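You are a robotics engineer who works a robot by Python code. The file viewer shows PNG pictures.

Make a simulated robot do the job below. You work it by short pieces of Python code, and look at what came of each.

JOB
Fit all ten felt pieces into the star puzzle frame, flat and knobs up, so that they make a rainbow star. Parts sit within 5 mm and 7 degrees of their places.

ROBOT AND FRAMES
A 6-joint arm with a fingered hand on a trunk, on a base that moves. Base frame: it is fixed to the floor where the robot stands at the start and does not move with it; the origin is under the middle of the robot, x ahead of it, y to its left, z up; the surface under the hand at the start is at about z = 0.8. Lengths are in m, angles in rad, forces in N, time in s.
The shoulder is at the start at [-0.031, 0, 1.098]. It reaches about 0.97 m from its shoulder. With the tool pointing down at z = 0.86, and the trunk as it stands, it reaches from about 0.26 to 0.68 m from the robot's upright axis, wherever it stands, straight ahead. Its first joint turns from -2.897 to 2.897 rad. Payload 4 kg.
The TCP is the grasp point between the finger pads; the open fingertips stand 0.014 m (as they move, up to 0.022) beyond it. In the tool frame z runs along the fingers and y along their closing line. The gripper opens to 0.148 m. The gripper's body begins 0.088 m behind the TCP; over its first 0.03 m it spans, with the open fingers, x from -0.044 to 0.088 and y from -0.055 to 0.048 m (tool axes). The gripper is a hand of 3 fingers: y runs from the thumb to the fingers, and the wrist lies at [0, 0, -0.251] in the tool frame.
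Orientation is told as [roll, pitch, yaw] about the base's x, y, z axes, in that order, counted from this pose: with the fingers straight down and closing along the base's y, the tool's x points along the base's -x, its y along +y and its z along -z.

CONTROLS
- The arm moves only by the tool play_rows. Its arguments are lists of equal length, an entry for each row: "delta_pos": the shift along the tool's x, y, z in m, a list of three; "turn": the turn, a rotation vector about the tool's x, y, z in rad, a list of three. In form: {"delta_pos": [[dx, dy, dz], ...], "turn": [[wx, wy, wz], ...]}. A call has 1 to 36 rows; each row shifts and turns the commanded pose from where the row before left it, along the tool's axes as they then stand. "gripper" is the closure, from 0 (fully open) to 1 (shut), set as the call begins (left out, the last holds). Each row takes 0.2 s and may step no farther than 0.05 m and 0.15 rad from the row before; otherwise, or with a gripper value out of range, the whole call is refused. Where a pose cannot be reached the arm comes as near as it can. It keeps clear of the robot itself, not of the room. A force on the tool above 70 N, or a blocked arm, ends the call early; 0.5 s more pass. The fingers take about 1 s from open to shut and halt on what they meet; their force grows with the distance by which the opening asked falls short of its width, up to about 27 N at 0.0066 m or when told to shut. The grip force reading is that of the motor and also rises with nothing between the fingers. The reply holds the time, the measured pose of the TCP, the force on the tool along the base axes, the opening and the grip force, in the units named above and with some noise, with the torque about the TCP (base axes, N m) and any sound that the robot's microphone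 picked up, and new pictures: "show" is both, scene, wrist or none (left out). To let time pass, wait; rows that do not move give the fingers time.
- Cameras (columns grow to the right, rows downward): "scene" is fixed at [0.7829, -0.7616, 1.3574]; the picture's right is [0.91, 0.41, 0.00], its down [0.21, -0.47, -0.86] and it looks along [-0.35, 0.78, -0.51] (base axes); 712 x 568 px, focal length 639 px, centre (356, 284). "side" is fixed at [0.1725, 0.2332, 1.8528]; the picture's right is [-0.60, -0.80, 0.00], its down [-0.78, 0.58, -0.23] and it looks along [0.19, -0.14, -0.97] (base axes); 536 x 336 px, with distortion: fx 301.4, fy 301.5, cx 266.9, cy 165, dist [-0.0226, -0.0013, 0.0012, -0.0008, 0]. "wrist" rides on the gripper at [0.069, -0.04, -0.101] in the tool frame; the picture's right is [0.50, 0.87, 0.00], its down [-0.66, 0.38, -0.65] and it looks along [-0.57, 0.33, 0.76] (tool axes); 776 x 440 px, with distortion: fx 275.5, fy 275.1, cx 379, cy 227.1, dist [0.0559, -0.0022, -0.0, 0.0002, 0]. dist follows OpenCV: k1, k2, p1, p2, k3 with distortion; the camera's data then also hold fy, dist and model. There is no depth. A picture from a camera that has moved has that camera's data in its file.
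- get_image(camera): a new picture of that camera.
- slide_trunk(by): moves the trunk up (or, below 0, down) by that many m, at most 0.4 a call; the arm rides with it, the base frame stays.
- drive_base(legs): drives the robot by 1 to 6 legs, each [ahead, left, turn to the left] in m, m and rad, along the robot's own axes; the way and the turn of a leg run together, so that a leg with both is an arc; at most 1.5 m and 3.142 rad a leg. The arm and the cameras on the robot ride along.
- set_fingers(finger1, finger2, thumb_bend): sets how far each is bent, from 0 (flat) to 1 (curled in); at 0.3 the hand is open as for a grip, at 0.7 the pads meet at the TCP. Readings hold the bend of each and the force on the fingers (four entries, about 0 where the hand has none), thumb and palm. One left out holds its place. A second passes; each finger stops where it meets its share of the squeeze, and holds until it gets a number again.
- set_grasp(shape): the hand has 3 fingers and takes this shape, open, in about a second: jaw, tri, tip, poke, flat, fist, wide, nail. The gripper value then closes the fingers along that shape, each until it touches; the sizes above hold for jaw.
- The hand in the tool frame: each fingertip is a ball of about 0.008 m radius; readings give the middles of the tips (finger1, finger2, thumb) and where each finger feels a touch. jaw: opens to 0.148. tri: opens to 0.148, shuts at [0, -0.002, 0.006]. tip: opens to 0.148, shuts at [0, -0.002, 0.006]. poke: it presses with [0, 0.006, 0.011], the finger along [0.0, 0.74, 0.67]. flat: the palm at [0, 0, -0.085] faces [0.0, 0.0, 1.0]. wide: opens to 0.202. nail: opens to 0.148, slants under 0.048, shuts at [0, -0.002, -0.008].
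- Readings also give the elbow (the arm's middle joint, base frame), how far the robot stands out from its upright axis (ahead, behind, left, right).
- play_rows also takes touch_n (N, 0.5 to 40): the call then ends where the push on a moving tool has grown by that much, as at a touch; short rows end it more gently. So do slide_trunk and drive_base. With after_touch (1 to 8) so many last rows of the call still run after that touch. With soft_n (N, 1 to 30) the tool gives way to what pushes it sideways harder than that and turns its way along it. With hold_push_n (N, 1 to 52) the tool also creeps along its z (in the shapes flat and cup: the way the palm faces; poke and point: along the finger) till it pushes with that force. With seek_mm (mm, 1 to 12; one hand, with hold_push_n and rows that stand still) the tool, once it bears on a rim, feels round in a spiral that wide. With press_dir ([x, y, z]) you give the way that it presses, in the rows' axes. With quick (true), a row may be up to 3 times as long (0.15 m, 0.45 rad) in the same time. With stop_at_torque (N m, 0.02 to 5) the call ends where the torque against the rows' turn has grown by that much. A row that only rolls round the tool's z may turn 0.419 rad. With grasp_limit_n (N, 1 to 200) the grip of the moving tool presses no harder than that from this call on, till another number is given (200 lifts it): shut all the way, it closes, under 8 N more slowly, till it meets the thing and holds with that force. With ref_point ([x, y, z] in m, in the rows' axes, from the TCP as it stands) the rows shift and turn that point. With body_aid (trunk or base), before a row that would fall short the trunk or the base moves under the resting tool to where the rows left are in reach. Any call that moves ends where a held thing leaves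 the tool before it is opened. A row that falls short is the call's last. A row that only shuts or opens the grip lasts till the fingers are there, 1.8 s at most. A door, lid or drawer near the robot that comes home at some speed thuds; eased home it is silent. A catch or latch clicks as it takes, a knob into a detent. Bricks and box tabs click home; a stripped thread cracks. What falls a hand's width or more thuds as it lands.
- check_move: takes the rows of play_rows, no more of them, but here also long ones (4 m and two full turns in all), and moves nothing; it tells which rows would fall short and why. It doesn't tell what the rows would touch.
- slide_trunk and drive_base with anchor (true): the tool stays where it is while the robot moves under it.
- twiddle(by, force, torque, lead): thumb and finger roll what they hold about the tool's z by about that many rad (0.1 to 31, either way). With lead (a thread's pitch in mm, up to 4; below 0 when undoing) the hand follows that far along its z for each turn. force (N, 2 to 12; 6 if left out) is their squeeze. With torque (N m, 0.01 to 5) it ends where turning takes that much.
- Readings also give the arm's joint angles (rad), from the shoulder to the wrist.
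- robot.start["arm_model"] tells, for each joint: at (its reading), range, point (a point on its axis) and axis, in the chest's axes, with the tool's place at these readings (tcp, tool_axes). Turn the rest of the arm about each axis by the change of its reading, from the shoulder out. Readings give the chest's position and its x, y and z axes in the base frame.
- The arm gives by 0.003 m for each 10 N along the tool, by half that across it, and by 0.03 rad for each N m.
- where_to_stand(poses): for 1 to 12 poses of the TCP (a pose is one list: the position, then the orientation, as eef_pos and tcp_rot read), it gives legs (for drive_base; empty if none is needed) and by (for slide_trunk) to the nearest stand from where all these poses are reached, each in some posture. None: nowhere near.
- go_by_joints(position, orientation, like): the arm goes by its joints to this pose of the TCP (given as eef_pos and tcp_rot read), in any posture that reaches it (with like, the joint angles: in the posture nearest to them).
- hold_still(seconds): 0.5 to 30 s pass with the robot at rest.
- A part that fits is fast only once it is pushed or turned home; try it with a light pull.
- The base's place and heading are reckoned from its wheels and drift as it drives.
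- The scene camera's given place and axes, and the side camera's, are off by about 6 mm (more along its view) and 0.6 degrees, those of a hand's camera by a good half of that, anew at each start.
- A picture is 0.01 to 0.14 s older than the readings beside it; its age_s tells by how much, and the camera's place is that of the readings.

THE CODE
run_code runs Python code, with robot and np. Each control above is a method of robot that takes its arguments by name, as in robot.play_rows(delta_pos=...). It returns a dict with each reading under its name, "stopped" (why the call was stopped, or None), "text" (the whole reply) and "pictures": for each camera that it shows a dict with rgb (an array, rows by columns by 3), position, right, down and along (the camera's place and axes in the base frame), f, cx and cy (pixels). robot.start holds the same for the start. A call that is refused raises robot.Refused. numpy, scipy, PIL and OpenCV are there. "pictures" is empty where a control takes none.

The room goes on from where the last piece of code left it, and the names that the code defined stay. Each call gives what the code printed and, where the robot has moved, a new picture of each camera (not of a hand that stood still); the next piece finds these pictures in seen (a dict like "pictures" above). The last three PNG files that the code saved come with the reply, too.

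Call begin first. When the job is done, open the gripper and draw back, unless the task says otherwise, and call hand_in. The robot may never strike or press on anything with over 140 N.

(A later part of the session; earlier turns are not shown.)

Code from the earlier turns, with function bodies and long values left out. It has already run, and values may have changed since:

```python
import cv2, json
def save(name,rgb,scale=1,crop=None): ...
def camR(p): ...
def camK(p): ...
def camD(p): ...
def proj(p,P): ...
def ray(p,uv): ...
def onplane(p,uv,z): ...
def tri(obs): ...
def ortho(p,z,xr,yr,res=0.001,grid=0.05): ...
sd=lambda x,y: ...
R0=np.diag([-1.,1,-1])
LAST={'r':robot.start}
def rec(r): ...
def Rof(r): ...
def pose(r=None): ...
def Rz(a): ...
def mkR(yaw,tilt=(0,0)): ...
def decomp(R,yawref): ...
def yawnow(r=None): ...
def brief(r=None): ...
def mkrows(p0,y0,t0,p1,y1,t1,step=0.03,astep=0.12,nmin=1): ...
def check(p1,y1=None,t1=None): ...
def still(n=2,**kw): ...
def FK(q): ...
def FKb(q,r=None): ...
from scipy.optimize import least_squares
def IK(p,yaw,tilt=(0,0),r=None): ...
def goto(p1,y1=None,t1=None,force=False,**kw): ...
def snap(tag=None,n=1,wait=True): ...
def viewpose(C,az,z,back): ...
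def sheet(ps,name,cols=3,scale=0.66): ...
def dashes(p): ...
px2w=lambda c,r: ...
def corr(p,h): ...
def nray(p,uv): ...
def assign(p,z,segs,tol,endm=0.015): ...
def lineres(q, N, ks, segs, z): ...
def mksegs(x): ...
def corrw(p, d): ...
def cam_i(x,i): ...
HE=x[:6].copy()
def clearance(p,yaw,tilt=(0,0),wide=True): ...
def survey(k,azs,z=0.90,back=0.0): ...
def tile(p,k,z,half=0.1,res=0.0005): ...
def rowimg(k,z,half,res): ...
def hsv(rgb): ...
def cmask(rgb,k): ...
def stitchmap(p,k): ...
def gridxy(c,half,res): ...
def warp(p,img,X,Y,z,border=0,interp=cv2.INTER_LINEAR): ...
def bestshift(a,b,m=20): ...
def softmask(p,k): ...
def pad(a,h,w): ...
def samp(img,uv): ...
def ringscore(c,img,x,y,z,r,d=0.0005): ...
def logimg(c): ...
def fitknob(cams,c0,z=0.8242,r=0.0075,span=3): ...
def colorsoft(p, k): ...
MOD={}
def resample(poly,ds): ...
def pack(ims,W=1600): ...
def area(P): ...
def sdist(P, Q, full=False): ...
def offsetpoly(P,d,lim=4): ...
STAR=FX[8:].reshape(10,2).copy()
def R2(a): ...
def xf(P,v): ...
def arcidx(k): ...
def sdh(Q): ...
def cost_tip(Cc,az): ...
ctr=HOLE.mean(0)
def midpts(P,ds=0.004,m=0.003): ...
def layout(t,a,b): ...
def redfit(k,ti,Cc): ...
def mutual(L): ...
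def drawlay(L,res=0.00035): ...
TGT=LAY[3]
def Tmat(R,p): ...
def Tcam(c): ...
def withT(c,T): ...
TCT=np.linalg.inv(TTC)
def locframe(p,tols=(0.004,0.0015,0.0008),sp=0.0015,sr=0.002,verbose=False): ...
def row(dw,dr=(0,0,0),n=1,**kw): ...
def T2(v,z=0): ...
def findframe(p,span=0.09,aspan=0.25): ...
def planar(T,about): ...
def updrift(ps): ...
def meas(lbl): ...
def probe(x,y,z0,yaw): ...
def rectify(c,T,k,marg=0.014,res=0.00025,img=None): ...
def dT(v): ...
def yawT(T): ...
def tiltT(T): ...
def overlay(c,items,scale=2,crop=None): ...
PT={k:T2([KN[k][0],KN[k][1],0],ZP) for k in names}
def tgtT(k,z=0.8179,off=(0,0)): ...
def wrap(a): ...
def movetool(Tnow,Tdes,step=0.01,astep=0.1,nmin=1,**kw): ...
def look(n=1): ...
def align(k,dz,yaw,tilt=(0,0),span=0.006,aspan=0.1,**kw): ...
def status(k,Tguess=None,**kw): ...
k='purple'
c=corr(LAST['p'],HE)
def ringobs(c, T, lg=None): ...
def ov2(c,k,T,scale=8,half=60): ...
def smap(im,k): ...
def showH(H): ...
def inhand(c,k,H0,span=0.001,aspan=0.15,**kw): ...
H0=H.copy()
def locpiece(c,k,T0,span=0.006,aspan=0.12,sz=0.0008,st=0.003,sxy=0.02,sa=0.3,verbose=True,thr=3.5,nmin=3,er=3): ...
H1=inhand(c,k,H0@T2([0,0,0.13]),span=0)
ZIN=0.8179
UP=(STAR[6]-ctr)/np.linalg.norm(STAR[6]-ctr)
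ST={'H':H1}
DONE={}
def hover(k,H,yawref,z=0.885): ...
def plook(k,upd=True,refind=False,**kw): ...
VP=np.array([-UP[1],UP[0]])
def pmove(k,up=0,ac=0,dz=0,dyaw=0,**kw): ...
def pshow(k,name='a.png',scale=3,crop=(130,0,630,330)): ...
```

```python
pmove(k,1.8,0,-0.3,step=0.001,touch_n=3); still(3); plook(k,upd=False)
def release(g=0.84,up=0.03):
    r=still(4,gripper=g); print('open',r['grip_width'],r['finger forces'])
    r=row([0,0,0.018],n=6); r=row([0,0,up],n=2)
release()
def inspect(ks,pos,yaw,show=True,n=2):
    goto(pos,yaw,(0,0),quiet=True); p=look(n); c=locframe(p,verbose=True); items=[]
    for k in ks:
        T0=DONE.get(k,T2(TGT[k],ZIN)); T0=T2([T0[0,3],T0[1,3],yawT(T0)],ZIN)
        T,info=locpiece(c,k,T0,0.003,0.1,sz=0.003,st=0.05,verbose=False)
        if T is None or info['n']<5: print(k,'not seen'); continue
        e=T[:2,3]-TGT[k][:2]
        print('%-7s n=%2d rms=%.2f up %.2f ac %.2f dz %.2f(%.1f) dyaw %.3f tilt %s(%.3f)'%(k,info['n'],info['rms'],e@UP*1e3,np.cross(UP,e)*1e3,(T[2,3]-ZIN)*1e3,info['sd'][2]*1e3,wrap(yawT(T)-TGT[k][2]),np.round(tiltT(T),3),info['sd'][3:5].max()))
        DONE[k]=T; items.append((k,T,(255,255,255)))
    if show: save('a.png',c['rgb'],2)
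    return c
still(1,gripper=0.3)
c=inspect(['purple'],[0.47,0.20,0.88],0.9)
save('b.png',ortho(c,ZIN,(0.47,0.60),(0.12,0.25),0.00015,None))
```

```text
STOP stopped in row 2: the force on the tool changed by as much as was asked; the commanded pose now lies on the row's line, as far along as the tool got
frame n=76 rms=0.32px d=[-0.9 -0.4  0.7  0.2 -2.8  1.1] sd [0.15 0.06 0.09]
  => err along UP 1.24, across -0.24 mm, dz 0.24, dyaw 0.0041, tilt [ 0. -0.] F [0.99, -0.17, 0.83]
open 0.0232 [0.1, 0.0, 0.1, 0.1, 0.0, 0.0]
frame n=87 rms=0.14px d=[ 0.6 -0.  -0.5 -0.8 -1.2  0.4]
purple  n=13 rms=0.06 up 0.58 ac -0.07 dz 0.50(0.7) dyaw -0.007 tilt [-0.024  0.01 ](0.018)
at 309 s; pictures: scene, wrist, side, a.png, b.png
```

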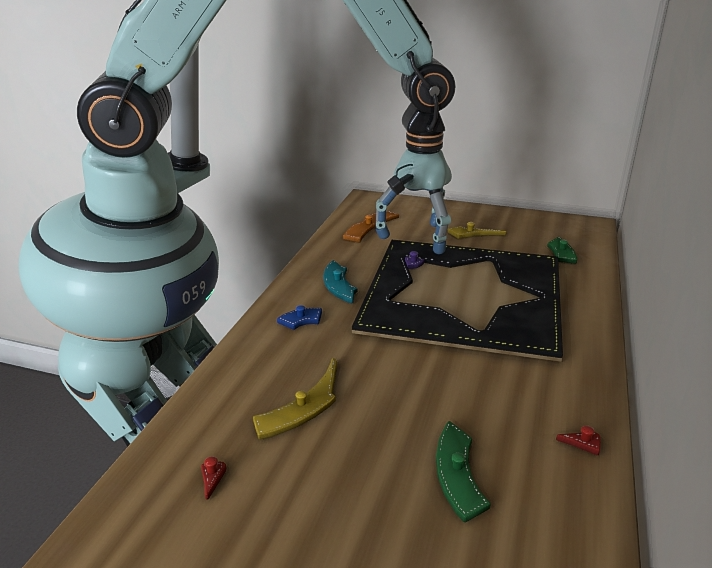

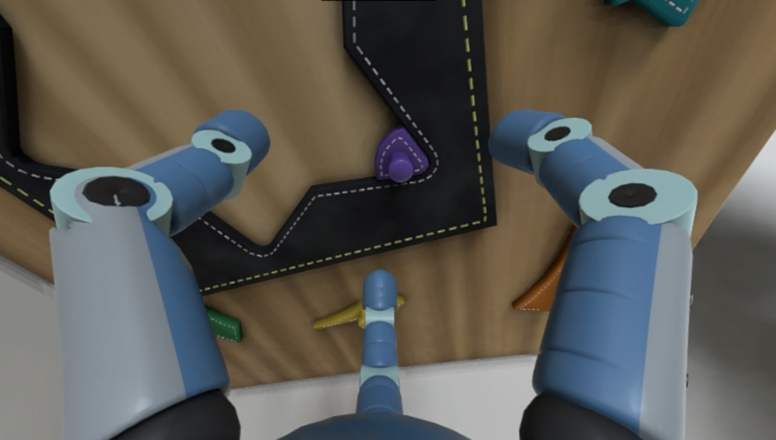

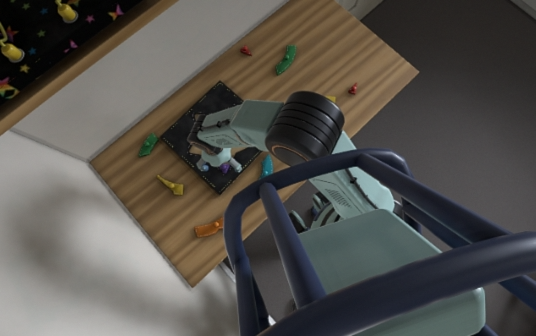

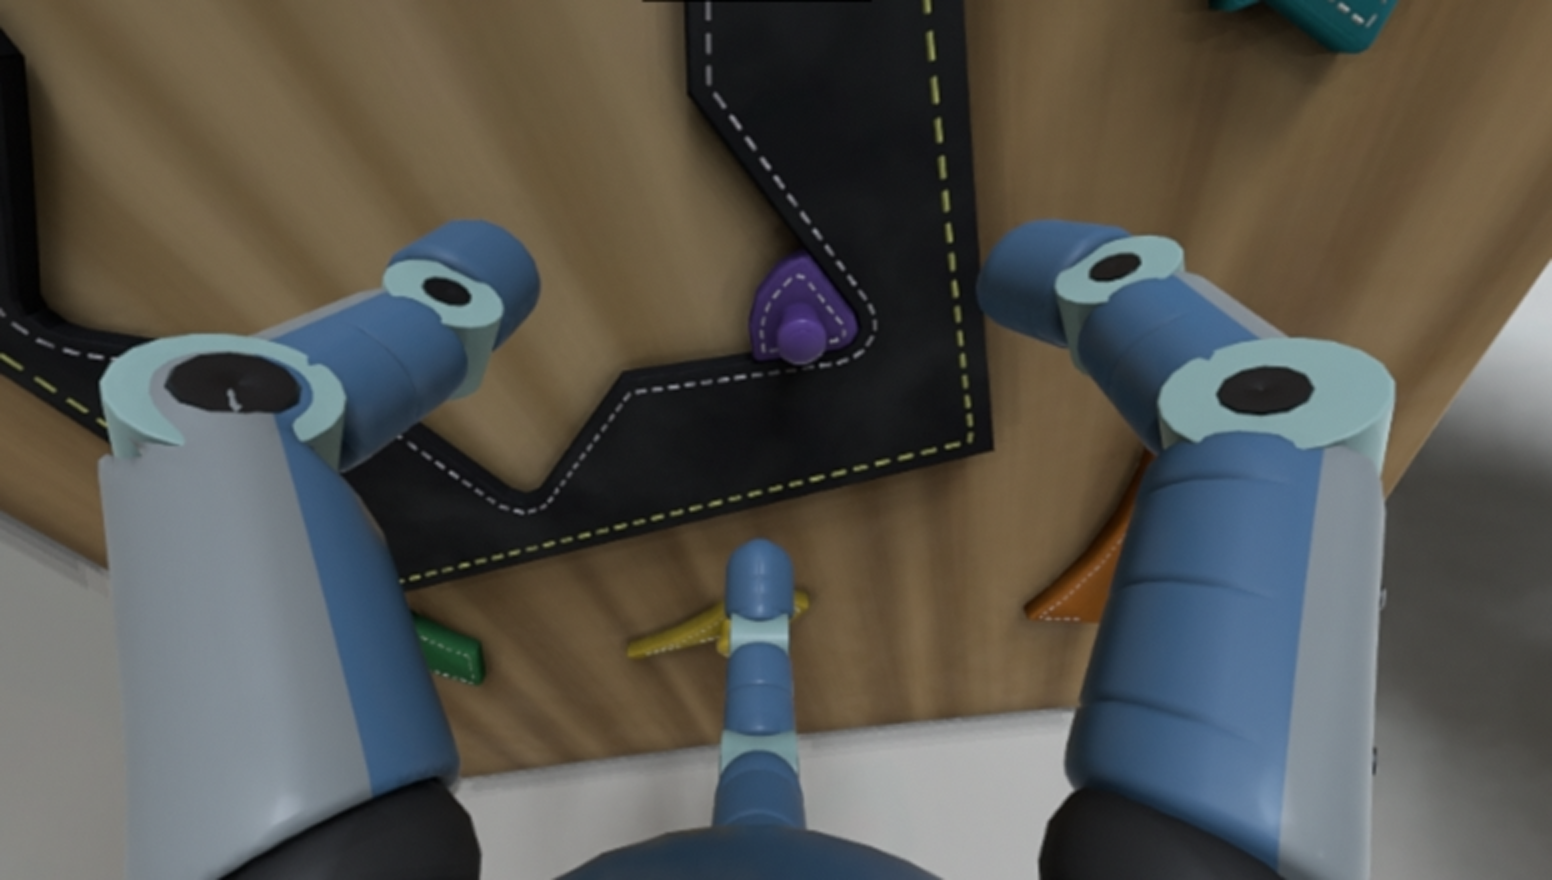

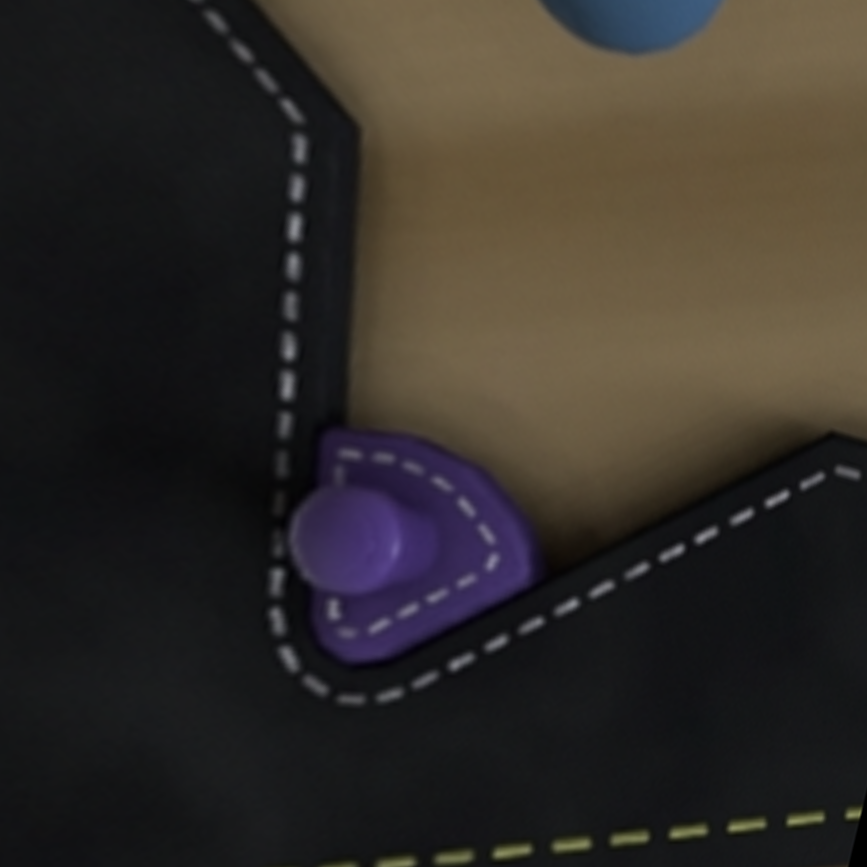

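```python
FCXY=np.array([0.00025,0.0007])
def align(k,dz,yaw,tilt=(0,0),span=0.006,aspan=0.1,**kw):
    c=corr(look(),HE); T,info=locpiece(c,k,T2([PT[k][0,3],PT[k][1,3],yawT(PT[k])],PT[k][2,3]),span,aspan,verbose=False); Tt=Tcam(c)@TCT
    if T is None or info['n']<5: raise RuntimeError('piece not found')
    PT[k]=T2([T[0,3],T[1,3],yawT(T)],PT[k][2,3]); fc=np.r_[FCXY,0.006]
    R=mkR(yaw,tilt); pd=T[:3,3]+[0,0,dz-0.006]-R@fc
    print('  n',info['n'],'piece',np.round(T[:3,3]*1e3,1),'%.3f'%yawT(T),'tool-piece',np.round((Tt[:3,3]+Tt[:3,:3]@fc+[0,0,0.006]-T[:3,3])*1e3,1),'tool tilt',np.round(decomp(Tt[:3,:3],yaw)[1],3))
    return movetool(Tt,Tmat(R,pd),**kw)
def approach(k,yaw,tilt=(0,0),z=0.885,gz=0.0163):
    p0,_=pose()
    if p0[2]<z-0.01: goto([p0[0],p0[1],z],quiet=True)
    goto(np.r_[PT[k][:2,3],z],yaw,tilt,gripper=0.8,astep=0.14,quiet=True); still(1)
    align(k,0.04,yaw,tilt); align(k,0.024,yaw,tilt,span=0.003); align(k,gz,yaw,tilt,span=0.003,touch_n=4,step=0.003)
    c=corr(look(),HE); T,info=locpiece(c,k,PT[k],0.003,0.05,verbose=False); H=np.linalg.inv(Tcam(c)@TCT)@T; showH(H)
    if np.linalg.norm(H[:2,3]-FCXY)>0.0008 and tilt==(0,0) or abs(H[2,3]-gz)>0.001 and tilt==(0,0):
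        align(k,gz,yaw,tilt,span=0.002,touch_n=4,step=0.003)
        c=corr(look(),HE); T,info=locpiece(c,k,PT[k],0.003,0.05,verbose=False); H=np.linalg.inv(Tcam(c)@TCT)@T; showH(H)
    ST['H']=H; return H
def grab(k,f=10,lift=0.02):
    still(2,gripper=0.86); r=still(5,gripper=1.0,grasp_limit_n=6); print('closed',r['grip_width'],r['grasp_force'],r['finger forces'])
    r=still(3,gripper=1.0,grasp_limit_n=f); print('firm',r['grip_width'],r['grasp_force'],r['finger forces'],r['mean force'])
    H0=ST['H'].copy(); H0[:2,3]=FCXY; c=corr(look(),HE); H=inhand(c,k,H0,span=0.001,aspan=0.2,sxy=0.0006)
    if H is None: H=H0
    r=row([0,0,lift],n=5); c=corr(look(),HE); print('lifted',r['grip_width'],r['grasp_force'],r['finger forces'])
    H2=inhand(c,k,H,span=0.001,aspan=0.1,sxy=0.0006,st=0.03); ST['H']=H if H2 is None else H2
    save('b.png',ov2(c,k,Tcam(c)@TCT@ST['H'],5,130))
k='blue'
approach(k,-2.29); grab(k)
```

```text
n 26 piece [353.4 -21.6 809.7] -0.001 tool-piece [ 1.7  2.  75. ] tool tilt [-0.    -0.001]
  n 19 piece [354.1 -22.1 810.2] -0.000 tool-piece [-1.1 -0.8 39.9] tool tilt [-0.002  0.001]
  n 21 piece [352.8 -22.  810.2] -0.003 tool-piece [ 0.1 -0.5 23.4] tool tilt [-0.001 -0.001]
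  in tool [-0.08  1.47 17.11] axis [ 0.001 -0.008 -1.   ] yaw 2.296
  n 17 piece [352.6 -21.3 810.4] 0.002 tool-piece [-0.3  0.6 16.8] tool tilt [0.007 0.003]
  in tool [ 0.56  0.33 15.89] axis [-0.002 -0.    -1.   ] yaw 2.288
closed 0.0093 6.1 [5.2, 5.3, 0.0, 0.1, 5.4, 0.0]
firm 0.0106 10.1 [8.7, 8.7, 0.0, 0.0, 8.6, 0.0] [0.17, -0.04, 0.0]
blue n=11/34 rms=0.03mm pos [353.6 -21.5 812.3] yaw 0.069 tilt [ 0.003 -0.   ] sd [ 0.1  0.3  0.6 12.7 13.4  3.5]
  in tool [-0.01  0.33 14.51] axis [-0.004  0.003 -1.   ] yaw 2.357
lifted 0.0105 10.8 [8.6, 8.6, 0.1, 0.1, 8.6, 0.0]
blue n=11/34 rms=0.02mm pos [351.6 -21.4 831.5] yaw 0.073 tilt [ 0.013 -0.003] sd [ 0.1  0.3  0.6 14.3 14.9  3.3]
  in tool [ 0.24  0.19 13.92] axis [-0.012  0.006 -1.   ] yaw 2.361
at 325 s; pictures: scene, wrist, side, b.png
```

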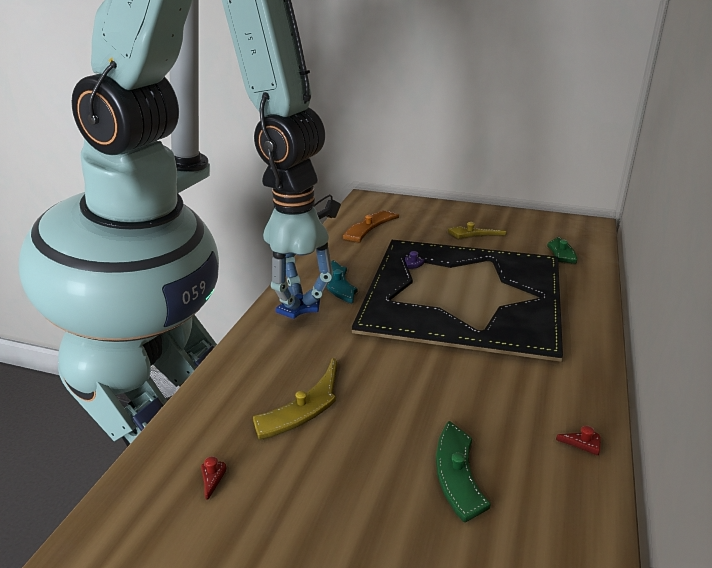

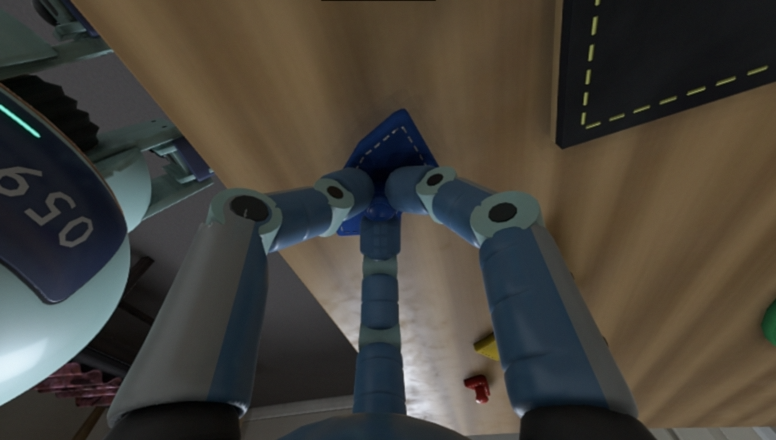

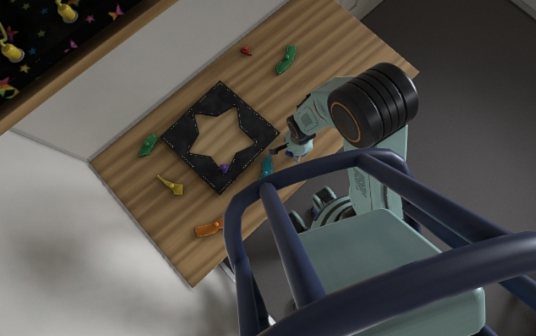

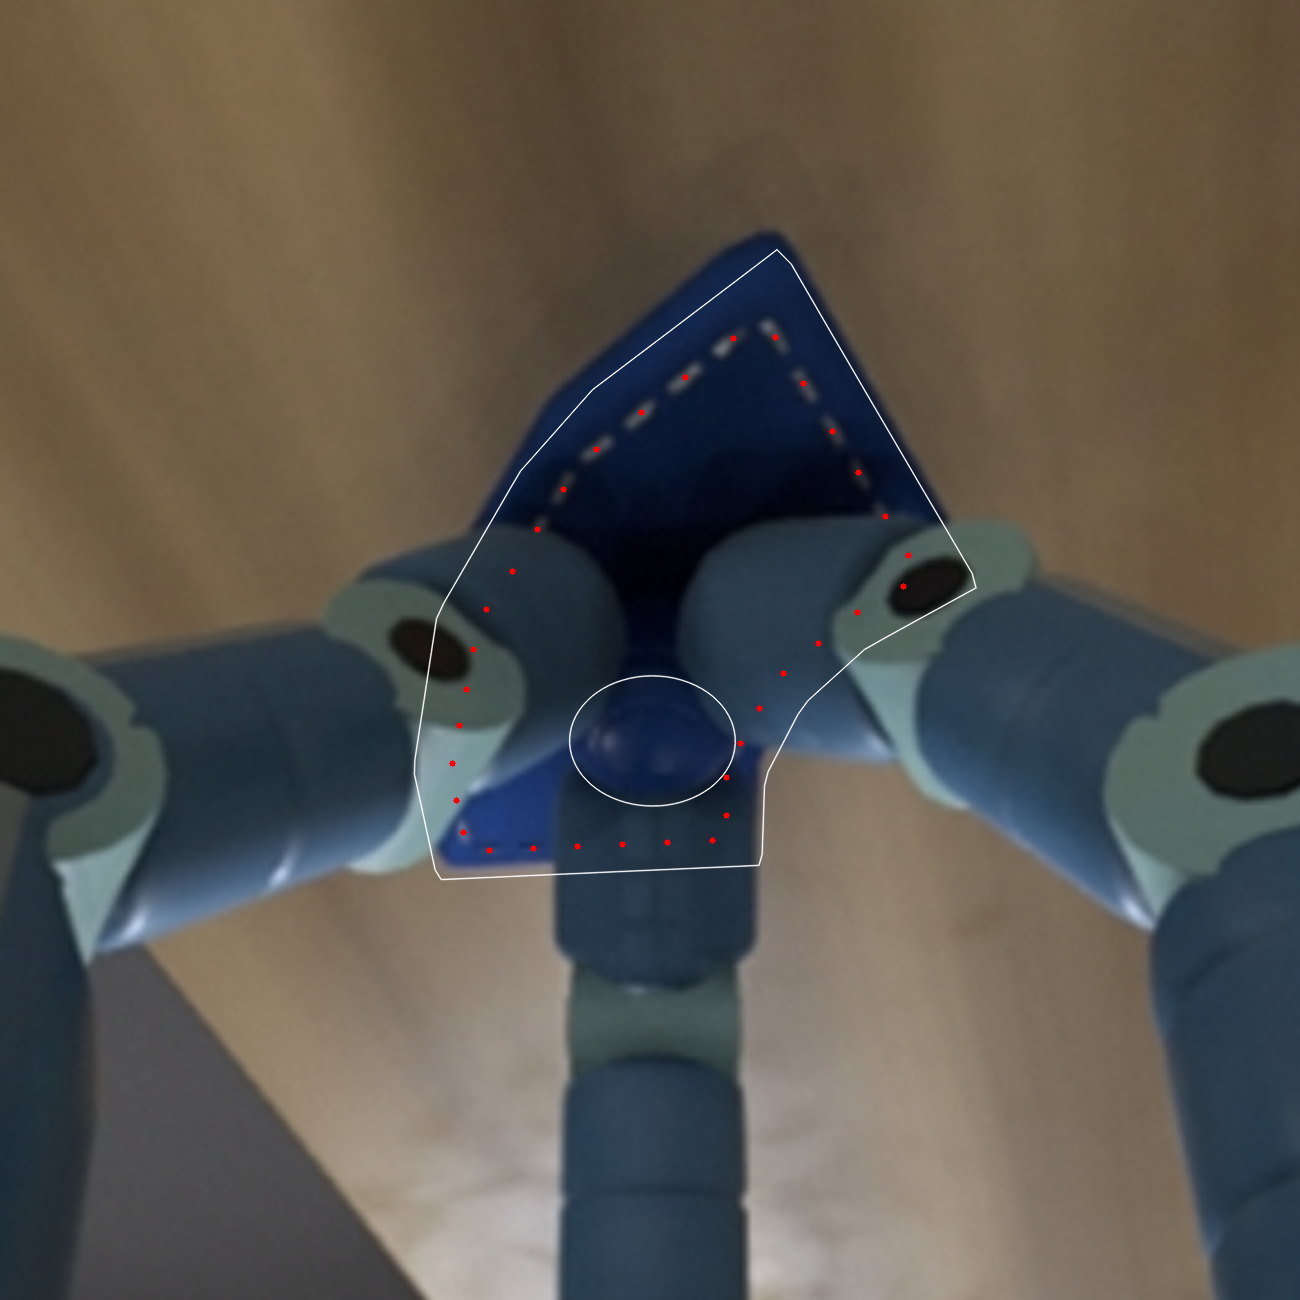

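```python
def Hprior(H):
    y=np.arctan2(H[1,0],-H[0,0]); return Tmat(R0.T@Rz(y),[0.0002,0.0005,0.0146])
def inhand(c,k,H0,span=0.001,aspan=0.15,**kw):
    Tt=Tcam(c)@TCT; a=dict(sz=0.0006,st=0.025,sxy=0.0005,nmin=2); a.update(kw)
    T,info=locpiece(c,k,Tt@Hprior(H0),span,aspan,verbose=False,**a)
    if T is None: return None
    H=np.linalg.inv(Tt)@T; print('  n=%d rms %.2f sdtilt %s'%(info['n'],info['rms'],np.round(info['sd'][3:5],3)),end=''); showH(H); return H
hover(k,ST['H'],1.06)
plook(k,refind=True,span=0.001,aspan=0.06); pmove(k,-4,0,25); plook(k); pmove(k,-4,0,10); plook(k); pshow(k); save('b.png',ov2(ST['c'],k,ST['T'],5,130))
```

```text
t 332.1 pos [0.4871, 0.1953, 0.8858] yaw 0.996 tilt [-0.005 -0.002] F [-0.2, -0.5, -0.1] w 0.0105 gf 10.1 q [-0.433, 0.449, 0.0, 1.901, -0.115, 0.654, -2.051] 
findframe [ 0.001  0.    -0.   ] 86 98
frame n=77 rms=0.11px d=[ 1.1 -0.   0.1  0.4  0.  -1.6] sd [0.14 0.18 0.1 ]
  n=11 rms 0.06 sdtilt [0.014 0.013]  in tool [ 0.34  0.1  14.22] axis [-0.022  0.018 -1.   ] yaw 2.365
  => err along UP 0.54, across 0.16 mm, dz 53.59, dyaw 0.0048, tilt [-0.034 -0.002] F [-0.28, 0.0, -0.26]
frame n=69 rms=0.15px d=[-1.2 -0.4  0.2 -1.2 -0.8  0.5] sd [0.14 0.14 0.12]
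  n=11 rms 0.05 sdtilt [0.012 0.013]  in tool [ 0.29  0.12 14.24] axis [-0.017  0.017 -1.   ] yaw 2.365
  => err along UP -3.55, across -0.41 mm, dz 24.63, dyaw 0.0040, tilt [ 0.011 -0.001] F [-0.05, -0.17, -0.28]
frame n=67 rms=0.12px d=[ 0.4 -0.3  0.3  1.2  0.3 -0.7] sd [0.12 0.13 0.11]
  n=11 rms 0.05 sdtilt [0.012 0.013]  in tool [ 0.28  0.   14.31] axis [-0.015  0.016 -1.   ] yaw 2.361
  => err along UP -4.45, across -0.33 mm, dz 11.22, dyaw -0.0081, tilt [ 0.005 -0.004] F [0.85, 0.13, -0.33]
at 335 s; pictures: scene, wrist, side, a.png, b.png
```

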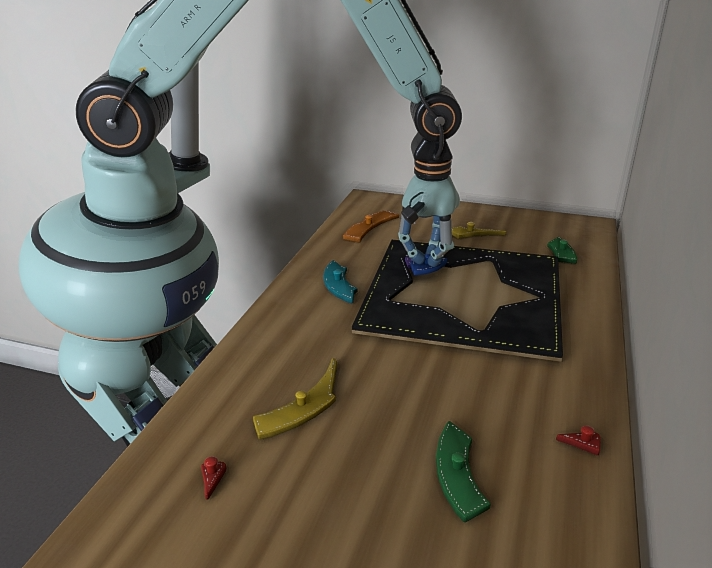

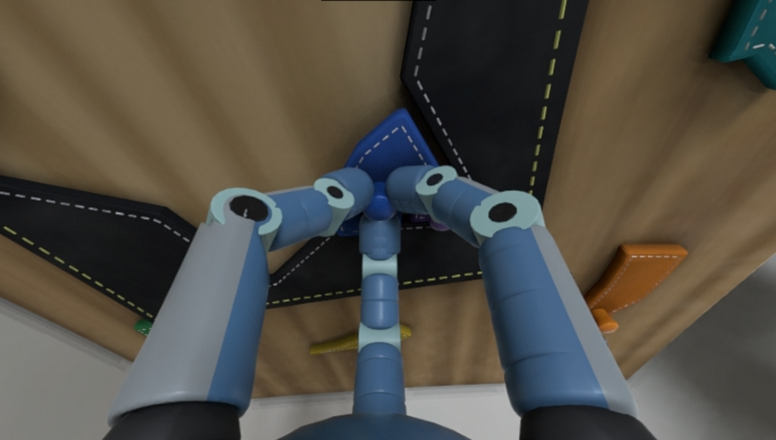

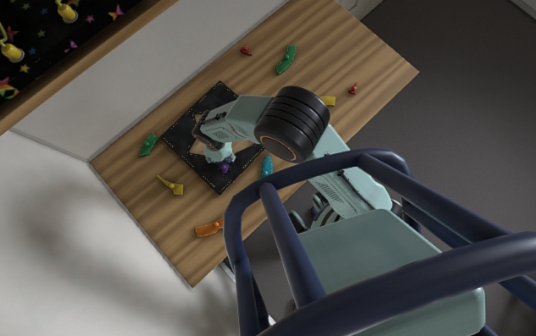

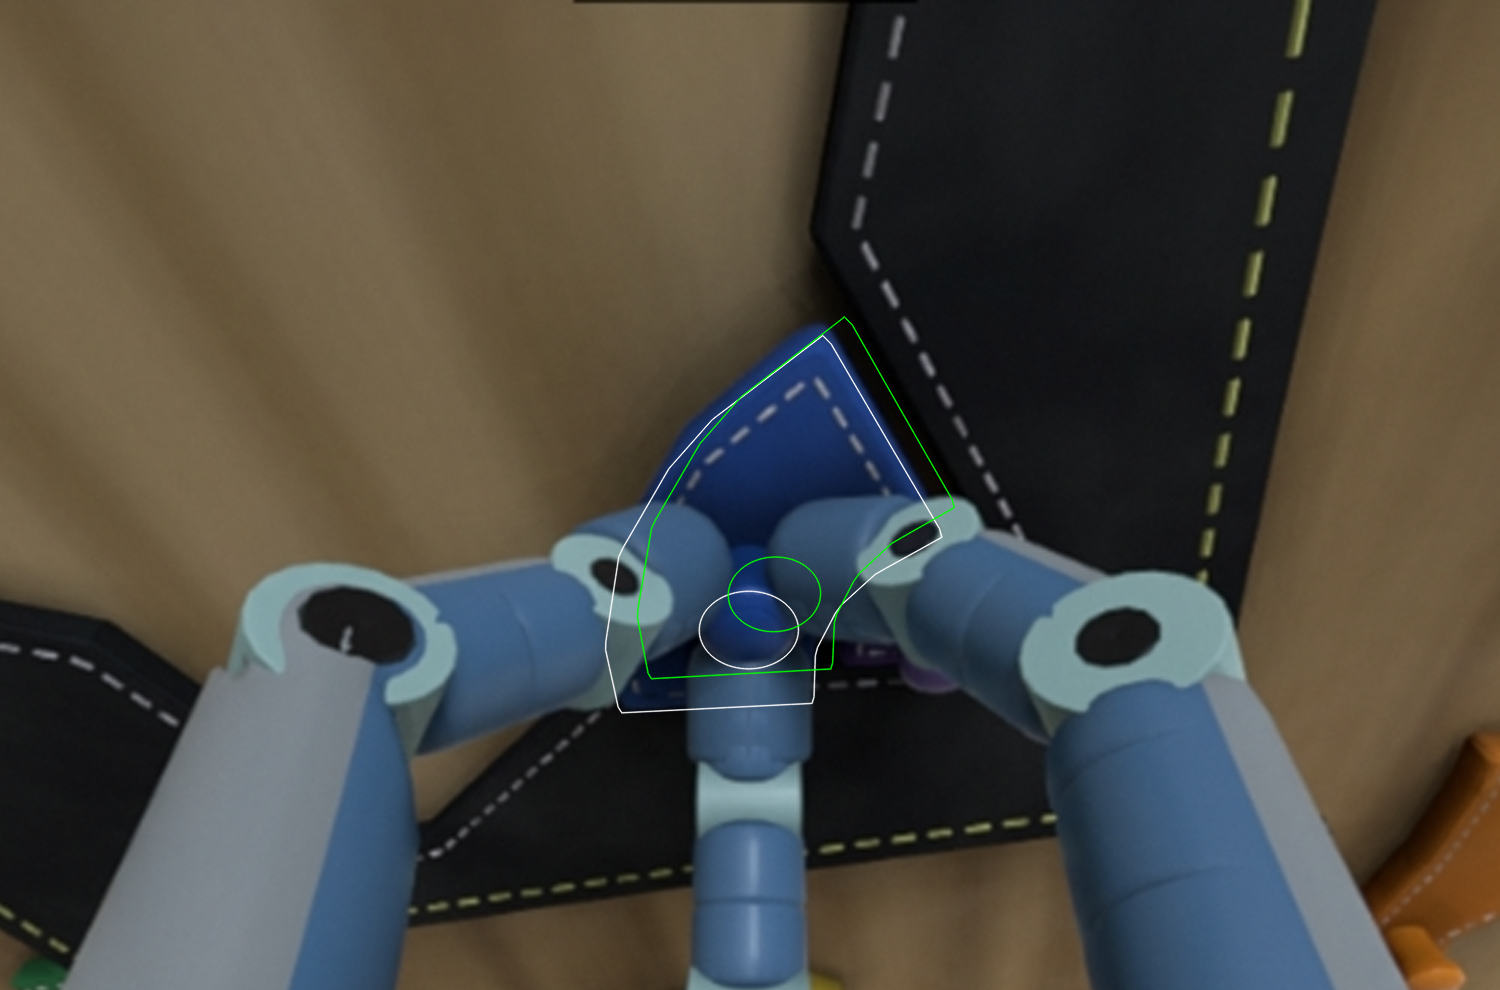

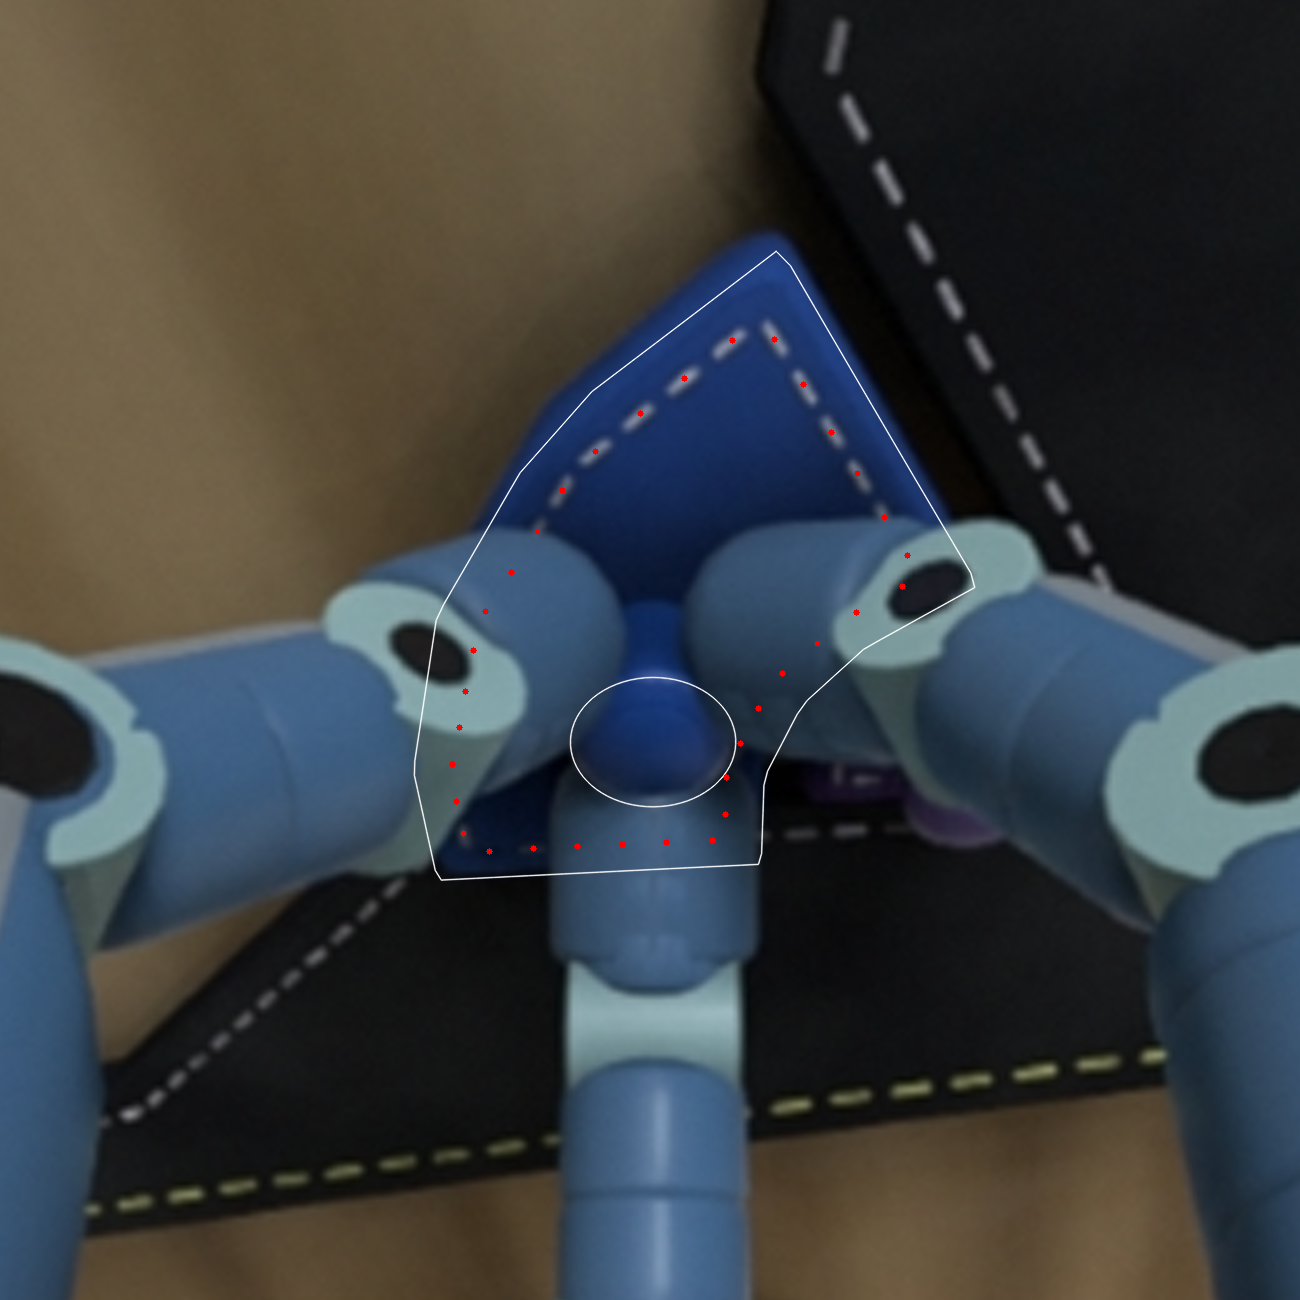

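```python
pmove(k,-4,0,1.5,step=0.002,touch_n=3); plook(k)
pmove(k,-1,0,1.0,step=0.001,touch_n=3); plook(k)
pmove(k,1.2,0,0.5,step=0.001,touch_n=3); still(3); plook(k); print(LAST['r']['finger forces'])
assert abs(ST['T'][2,3]-ZIN)<0.002
release(); still(1,gripper=0.3)
c=inspect(['purple','blue'],[0.48,0.19,0.875],0.9)
def omap(c,name='b.png'): save(name,ortho(c,ZIN,(0.47,0.77),(-0.01,0.28),0.0003,None))
omap(c)
```

```text
frame n=62 rms=0.07px d=[-0.4 -0.8  1.5 -0.6  1.   2.1] sd [0.11 0.12 0.1 ]
  n=10 rms 0.06 sdtilt [0.017 0.013]  in tool [ 0.29  0.04 14.04] axis [-0.011  0.01  -1.   ] yaw 2.365
  => err along UP -3.42, across -0.23 mm, dz 0.82, dyaw 0.0036, tilt [0.006 0.001] F [-0.17, 0.21, 0.55]
frame n=60 rms=0.13px d=[0.4 0.6 0.4 1.  1.3 0.3] sd [0.12 0.13 0.1 ]
  n=12 rms 0.08 sdtilt [0.015 0.015]  in tool [ 0.14  0.22 13.63] axis [ 0.024 -0.019 -1.   ] yaw 2.369
  => err along UP -1.06, across 0.89 mm, dz 1.32, dyaw 0.0077, tilt [0.039 0.009] F [-0.1, -0.34, 0.3]
STOP stopped in row 4: the force on the tool changed by as much as was asked; the commanded pose now lies on the row's line, as far along as the tool got
frame n=61 rms=0.13px d=[ 0.5 -0.7 -0.  -0.4  1.  -0.9] sd [0.11 0.13 0.1 ]
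  n=11 rms 0.05 sdtilt [0.017 0.014]  in tool [ 0.23 -0.03 14.23] axis [ 0.007  0.001 -1.   ] yaw 2.367
  => err along UP 0.37, across -0.21 mm, dz 0.67, dyaw -0.0030, tilt [-0.018 -0.009] F [-0.32, -0.27, 0.64]
[8.4, 9.3, 0.1, 0.0, 9.5, 0.1]
open 0.025 [0.0, 0.1, 0.1, 0.0, 0.1, 0.0]
frame n=94 rms=0.13px d=[ 0.4 -0.1  0.4 -1.4  0.4  0.7]
purple  n=14 rms=0.09 up 0.54 ac -0.07 dz 0.39(0.7) dyaw -0.006 tilt [-0.019  0.01 ](0.013)
blue    n=30 rms=0.09 up 0.33 ac -0.19 dz 0.74(0.3) dyaw -0.004 tilt [-0.014 -0.011](0.008)
at 346 s; pictures: scene, wrist, side, a.png, b.png
```

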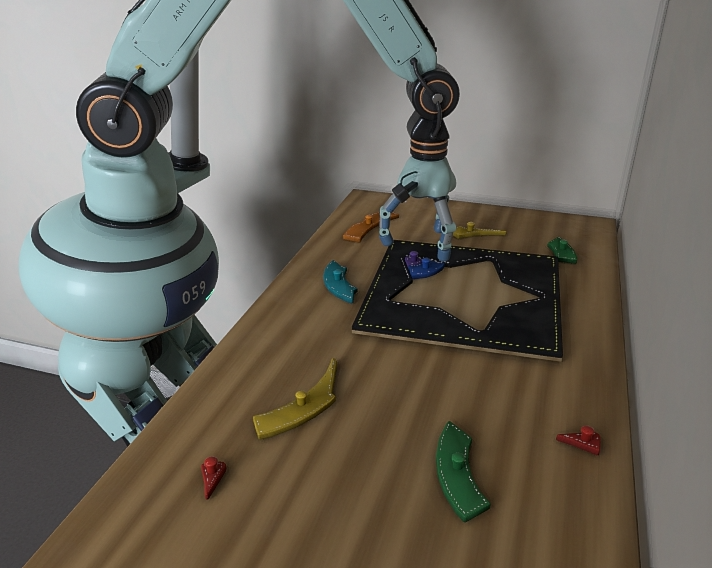

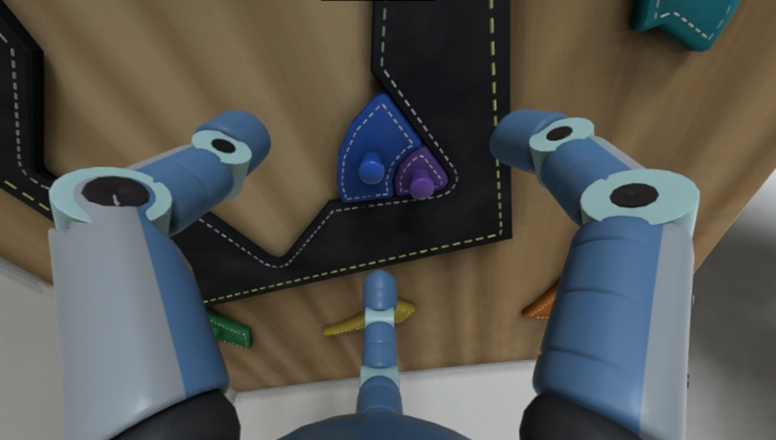

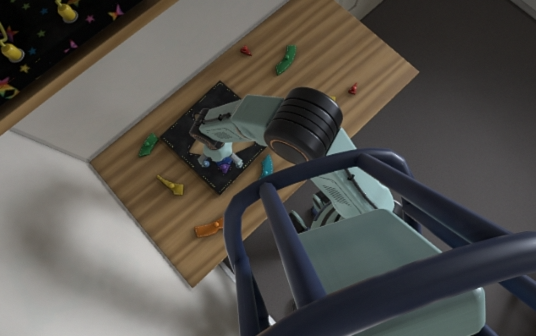

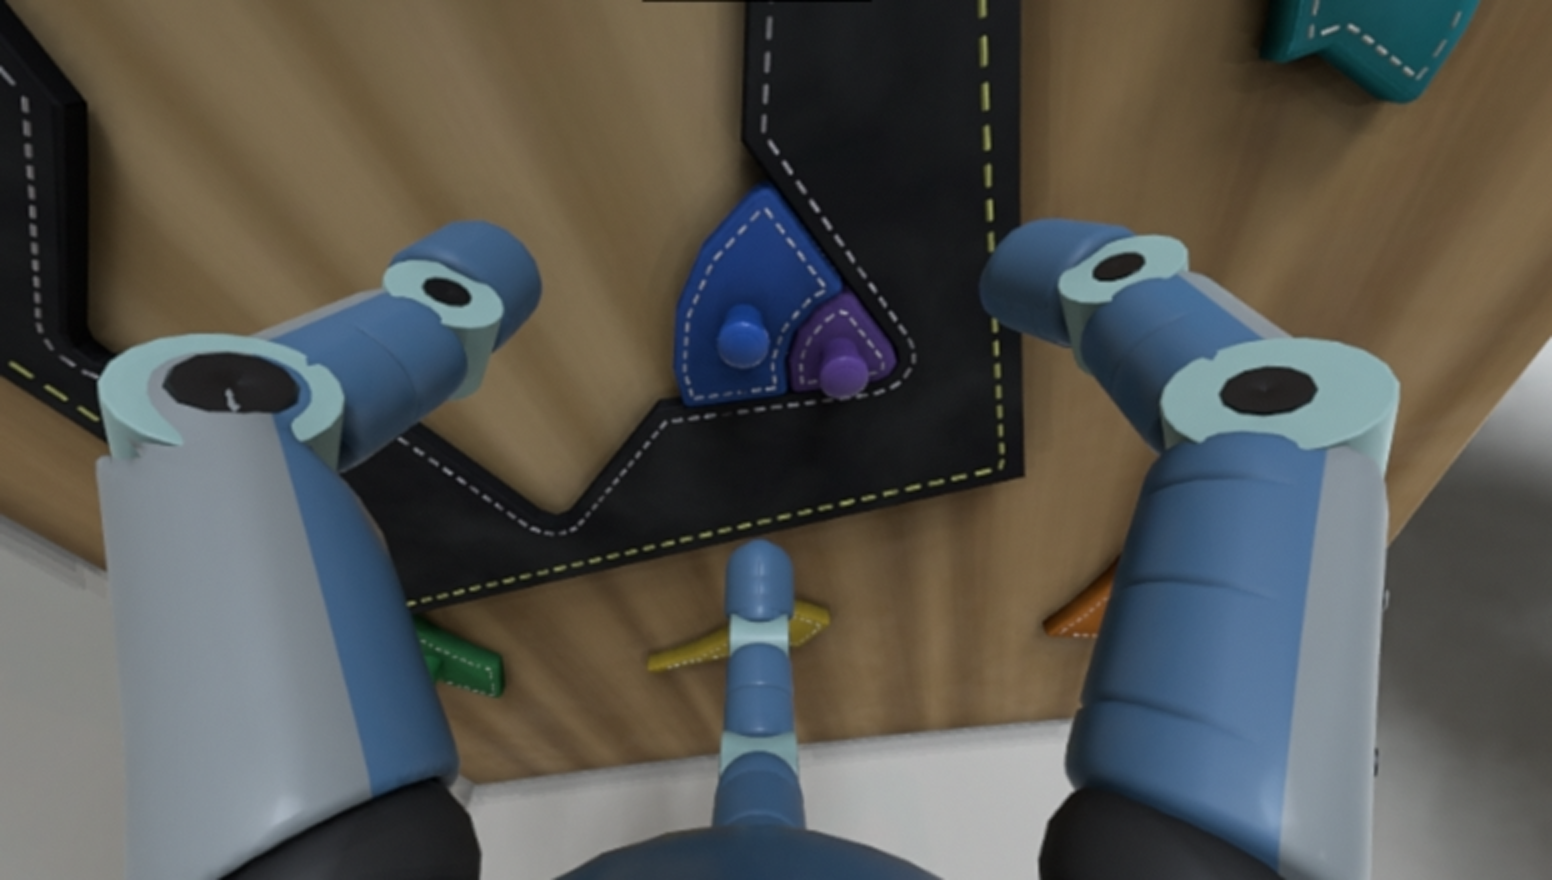

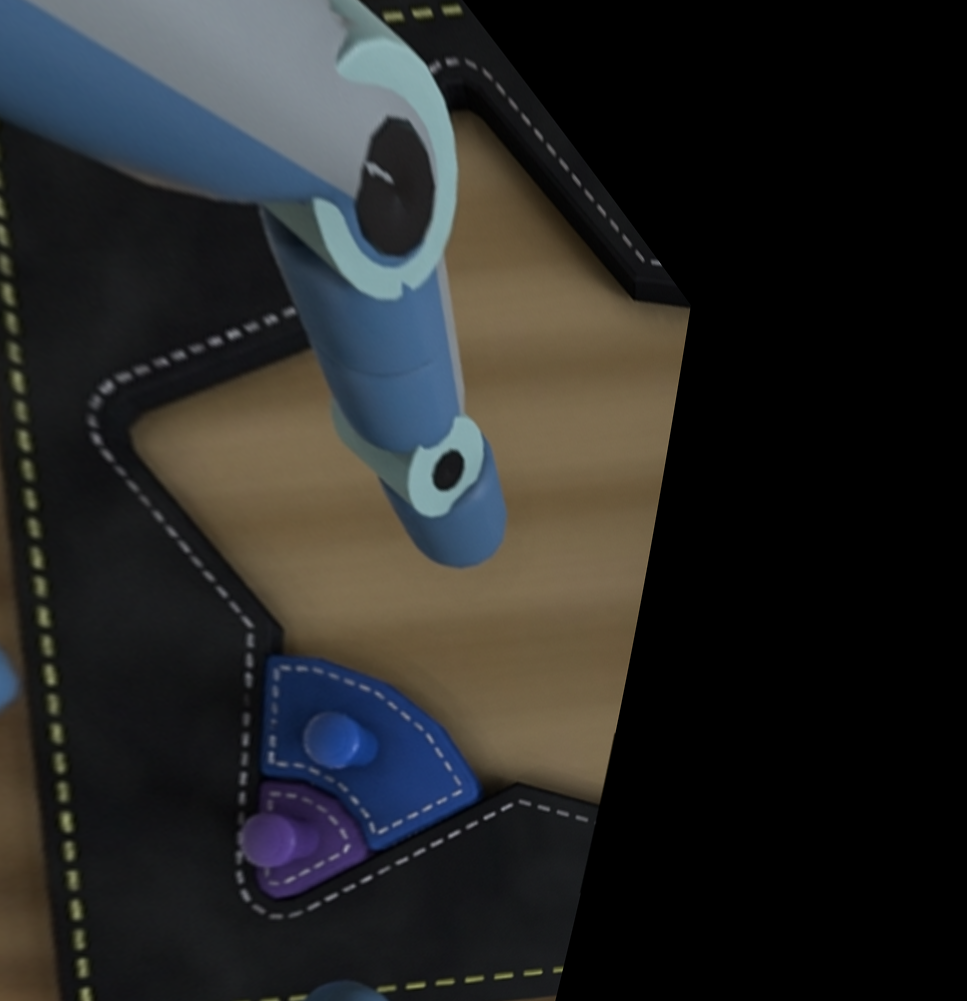

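```python
ZIN=0.8184
k='teal'
approach(k,-0.83); grab(k)
hover(k,ST['H'],1.06)
plook(k,refind=True,span=0.001,aspan=0.06); pmove(k,-4,0,25); plook(k); pmove(k,-4,0,10); plook(k); pshow(k,scale=2,crop=None); save('b.png',ov2(ST['c'],k,ST['T'],4,170))
```

```text
n 47 piece [355.6 106.6 808.5] 0.001 tool-piece [ 0.2  0.9 72.2] tool tilt [ 0.001 -0.004]
  n 47 piece [356.  106.9 809.8] 0.001 tool-piece [ 0.2  0.1 40.4] tool tilt [-0.002  0.006]
  n 40 piece [355.9 106.7 810.5] 0.000 tool-piece [-0.2  0.5 24.2] tool tilt [ 0.003 -0.006]
  in tool [ 0.62  0.11 16.6 ] axis [ 0.001 -0.003 -1.   ] yaw 0.831
closed 0.0092 4.9 [5.2, 4.5, 0.1, 0.1, 5.1, 0.1]
firm 0.009 8.9 [7.6, 7.2, 0.0, 0.0, 8.0, 0.1] [-0.17, 0.24, -0.09]
  n=34 rms 0.04 sdtilt [0.004 0.006]  in tool [-0.37  0.72 15.45] axis [ 0.009  0.001 -1.   ] yaw 0.912
lifted 0.009 8.8 [7.5, 7.2, 0.0, 0.1, 8.0, 0.1]
  n=34 rms 0.04 sdtilt [0.004 0.006]  in tool [-0.4   0.74 15.47] axis [ 0.012  0.001 -1.   ] yaw 0.912
t 364.8 pos [0.5171, 0.1783, 0.8839] yaw 1.048 tilt [ 0.005 -0.003] F [-0.3, -0.4, -0.9] w 0.009 gf 8.9 q [-0.372, 0.487, 0.0, 1.82, -0.086, 0.686, -2.185] 
findframe [ 0.  0. -0.] 78 100
frame n=83 rms=0.10px d=[-0.4 -0.6  0.4  0.5  0.3  1.4] sd [0.16 0.14 0.09]
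  n=33 rms 0.05 sdtilt [0.003 0.006]  in tool [-0.15  0.78 15.25] axis [-0.006 -0.006 -1.   ] yaw 0.922
  => err along UP 0.49, across -1.09 mm, dz 50.90, dyaw 0.0069, tilt [0.001 0.004] F [0.07, 0.6, -0.07]
frame n=92 rms=0.11px d=[ 0.2 -0.2 -0.2 -1.  -0.6 -1.4] sd [0.12 0.1  0.07]
  n=34 rms 0.07 sdtilt [0.004 0.006]  in tool [-0.05  0.87 15.21] axis [-0.003 -0.009 -1.   ] yaw 0.928
  => err along UP -4.69, across -0.57 mm, dz 25.34, dyaw 0.0125, tilt [0.005 0.005] F [0.21, -0.26, -0.61]
frame n=91 rms=0.14px d=[ 0.6 -1.3  0.6 -0.1  1.  -0.4] sd [0.1  0.09 0.07]
  n=33 rms 0.06 sdtilt [0.004 0.006]  in tool [-0.04  0.86 15.17] axis [-0.003 -0.009 -1.   ] yaw 0.929
  => err along UP -3.40, across -0.17 mm, dz 9.68, dyaw -0.0050, tilt [-0.002  0.001] F [-0.26, 0.32, -0.3]
at 367 s; pictures: scene, wrist, side, a.png, b.png
```

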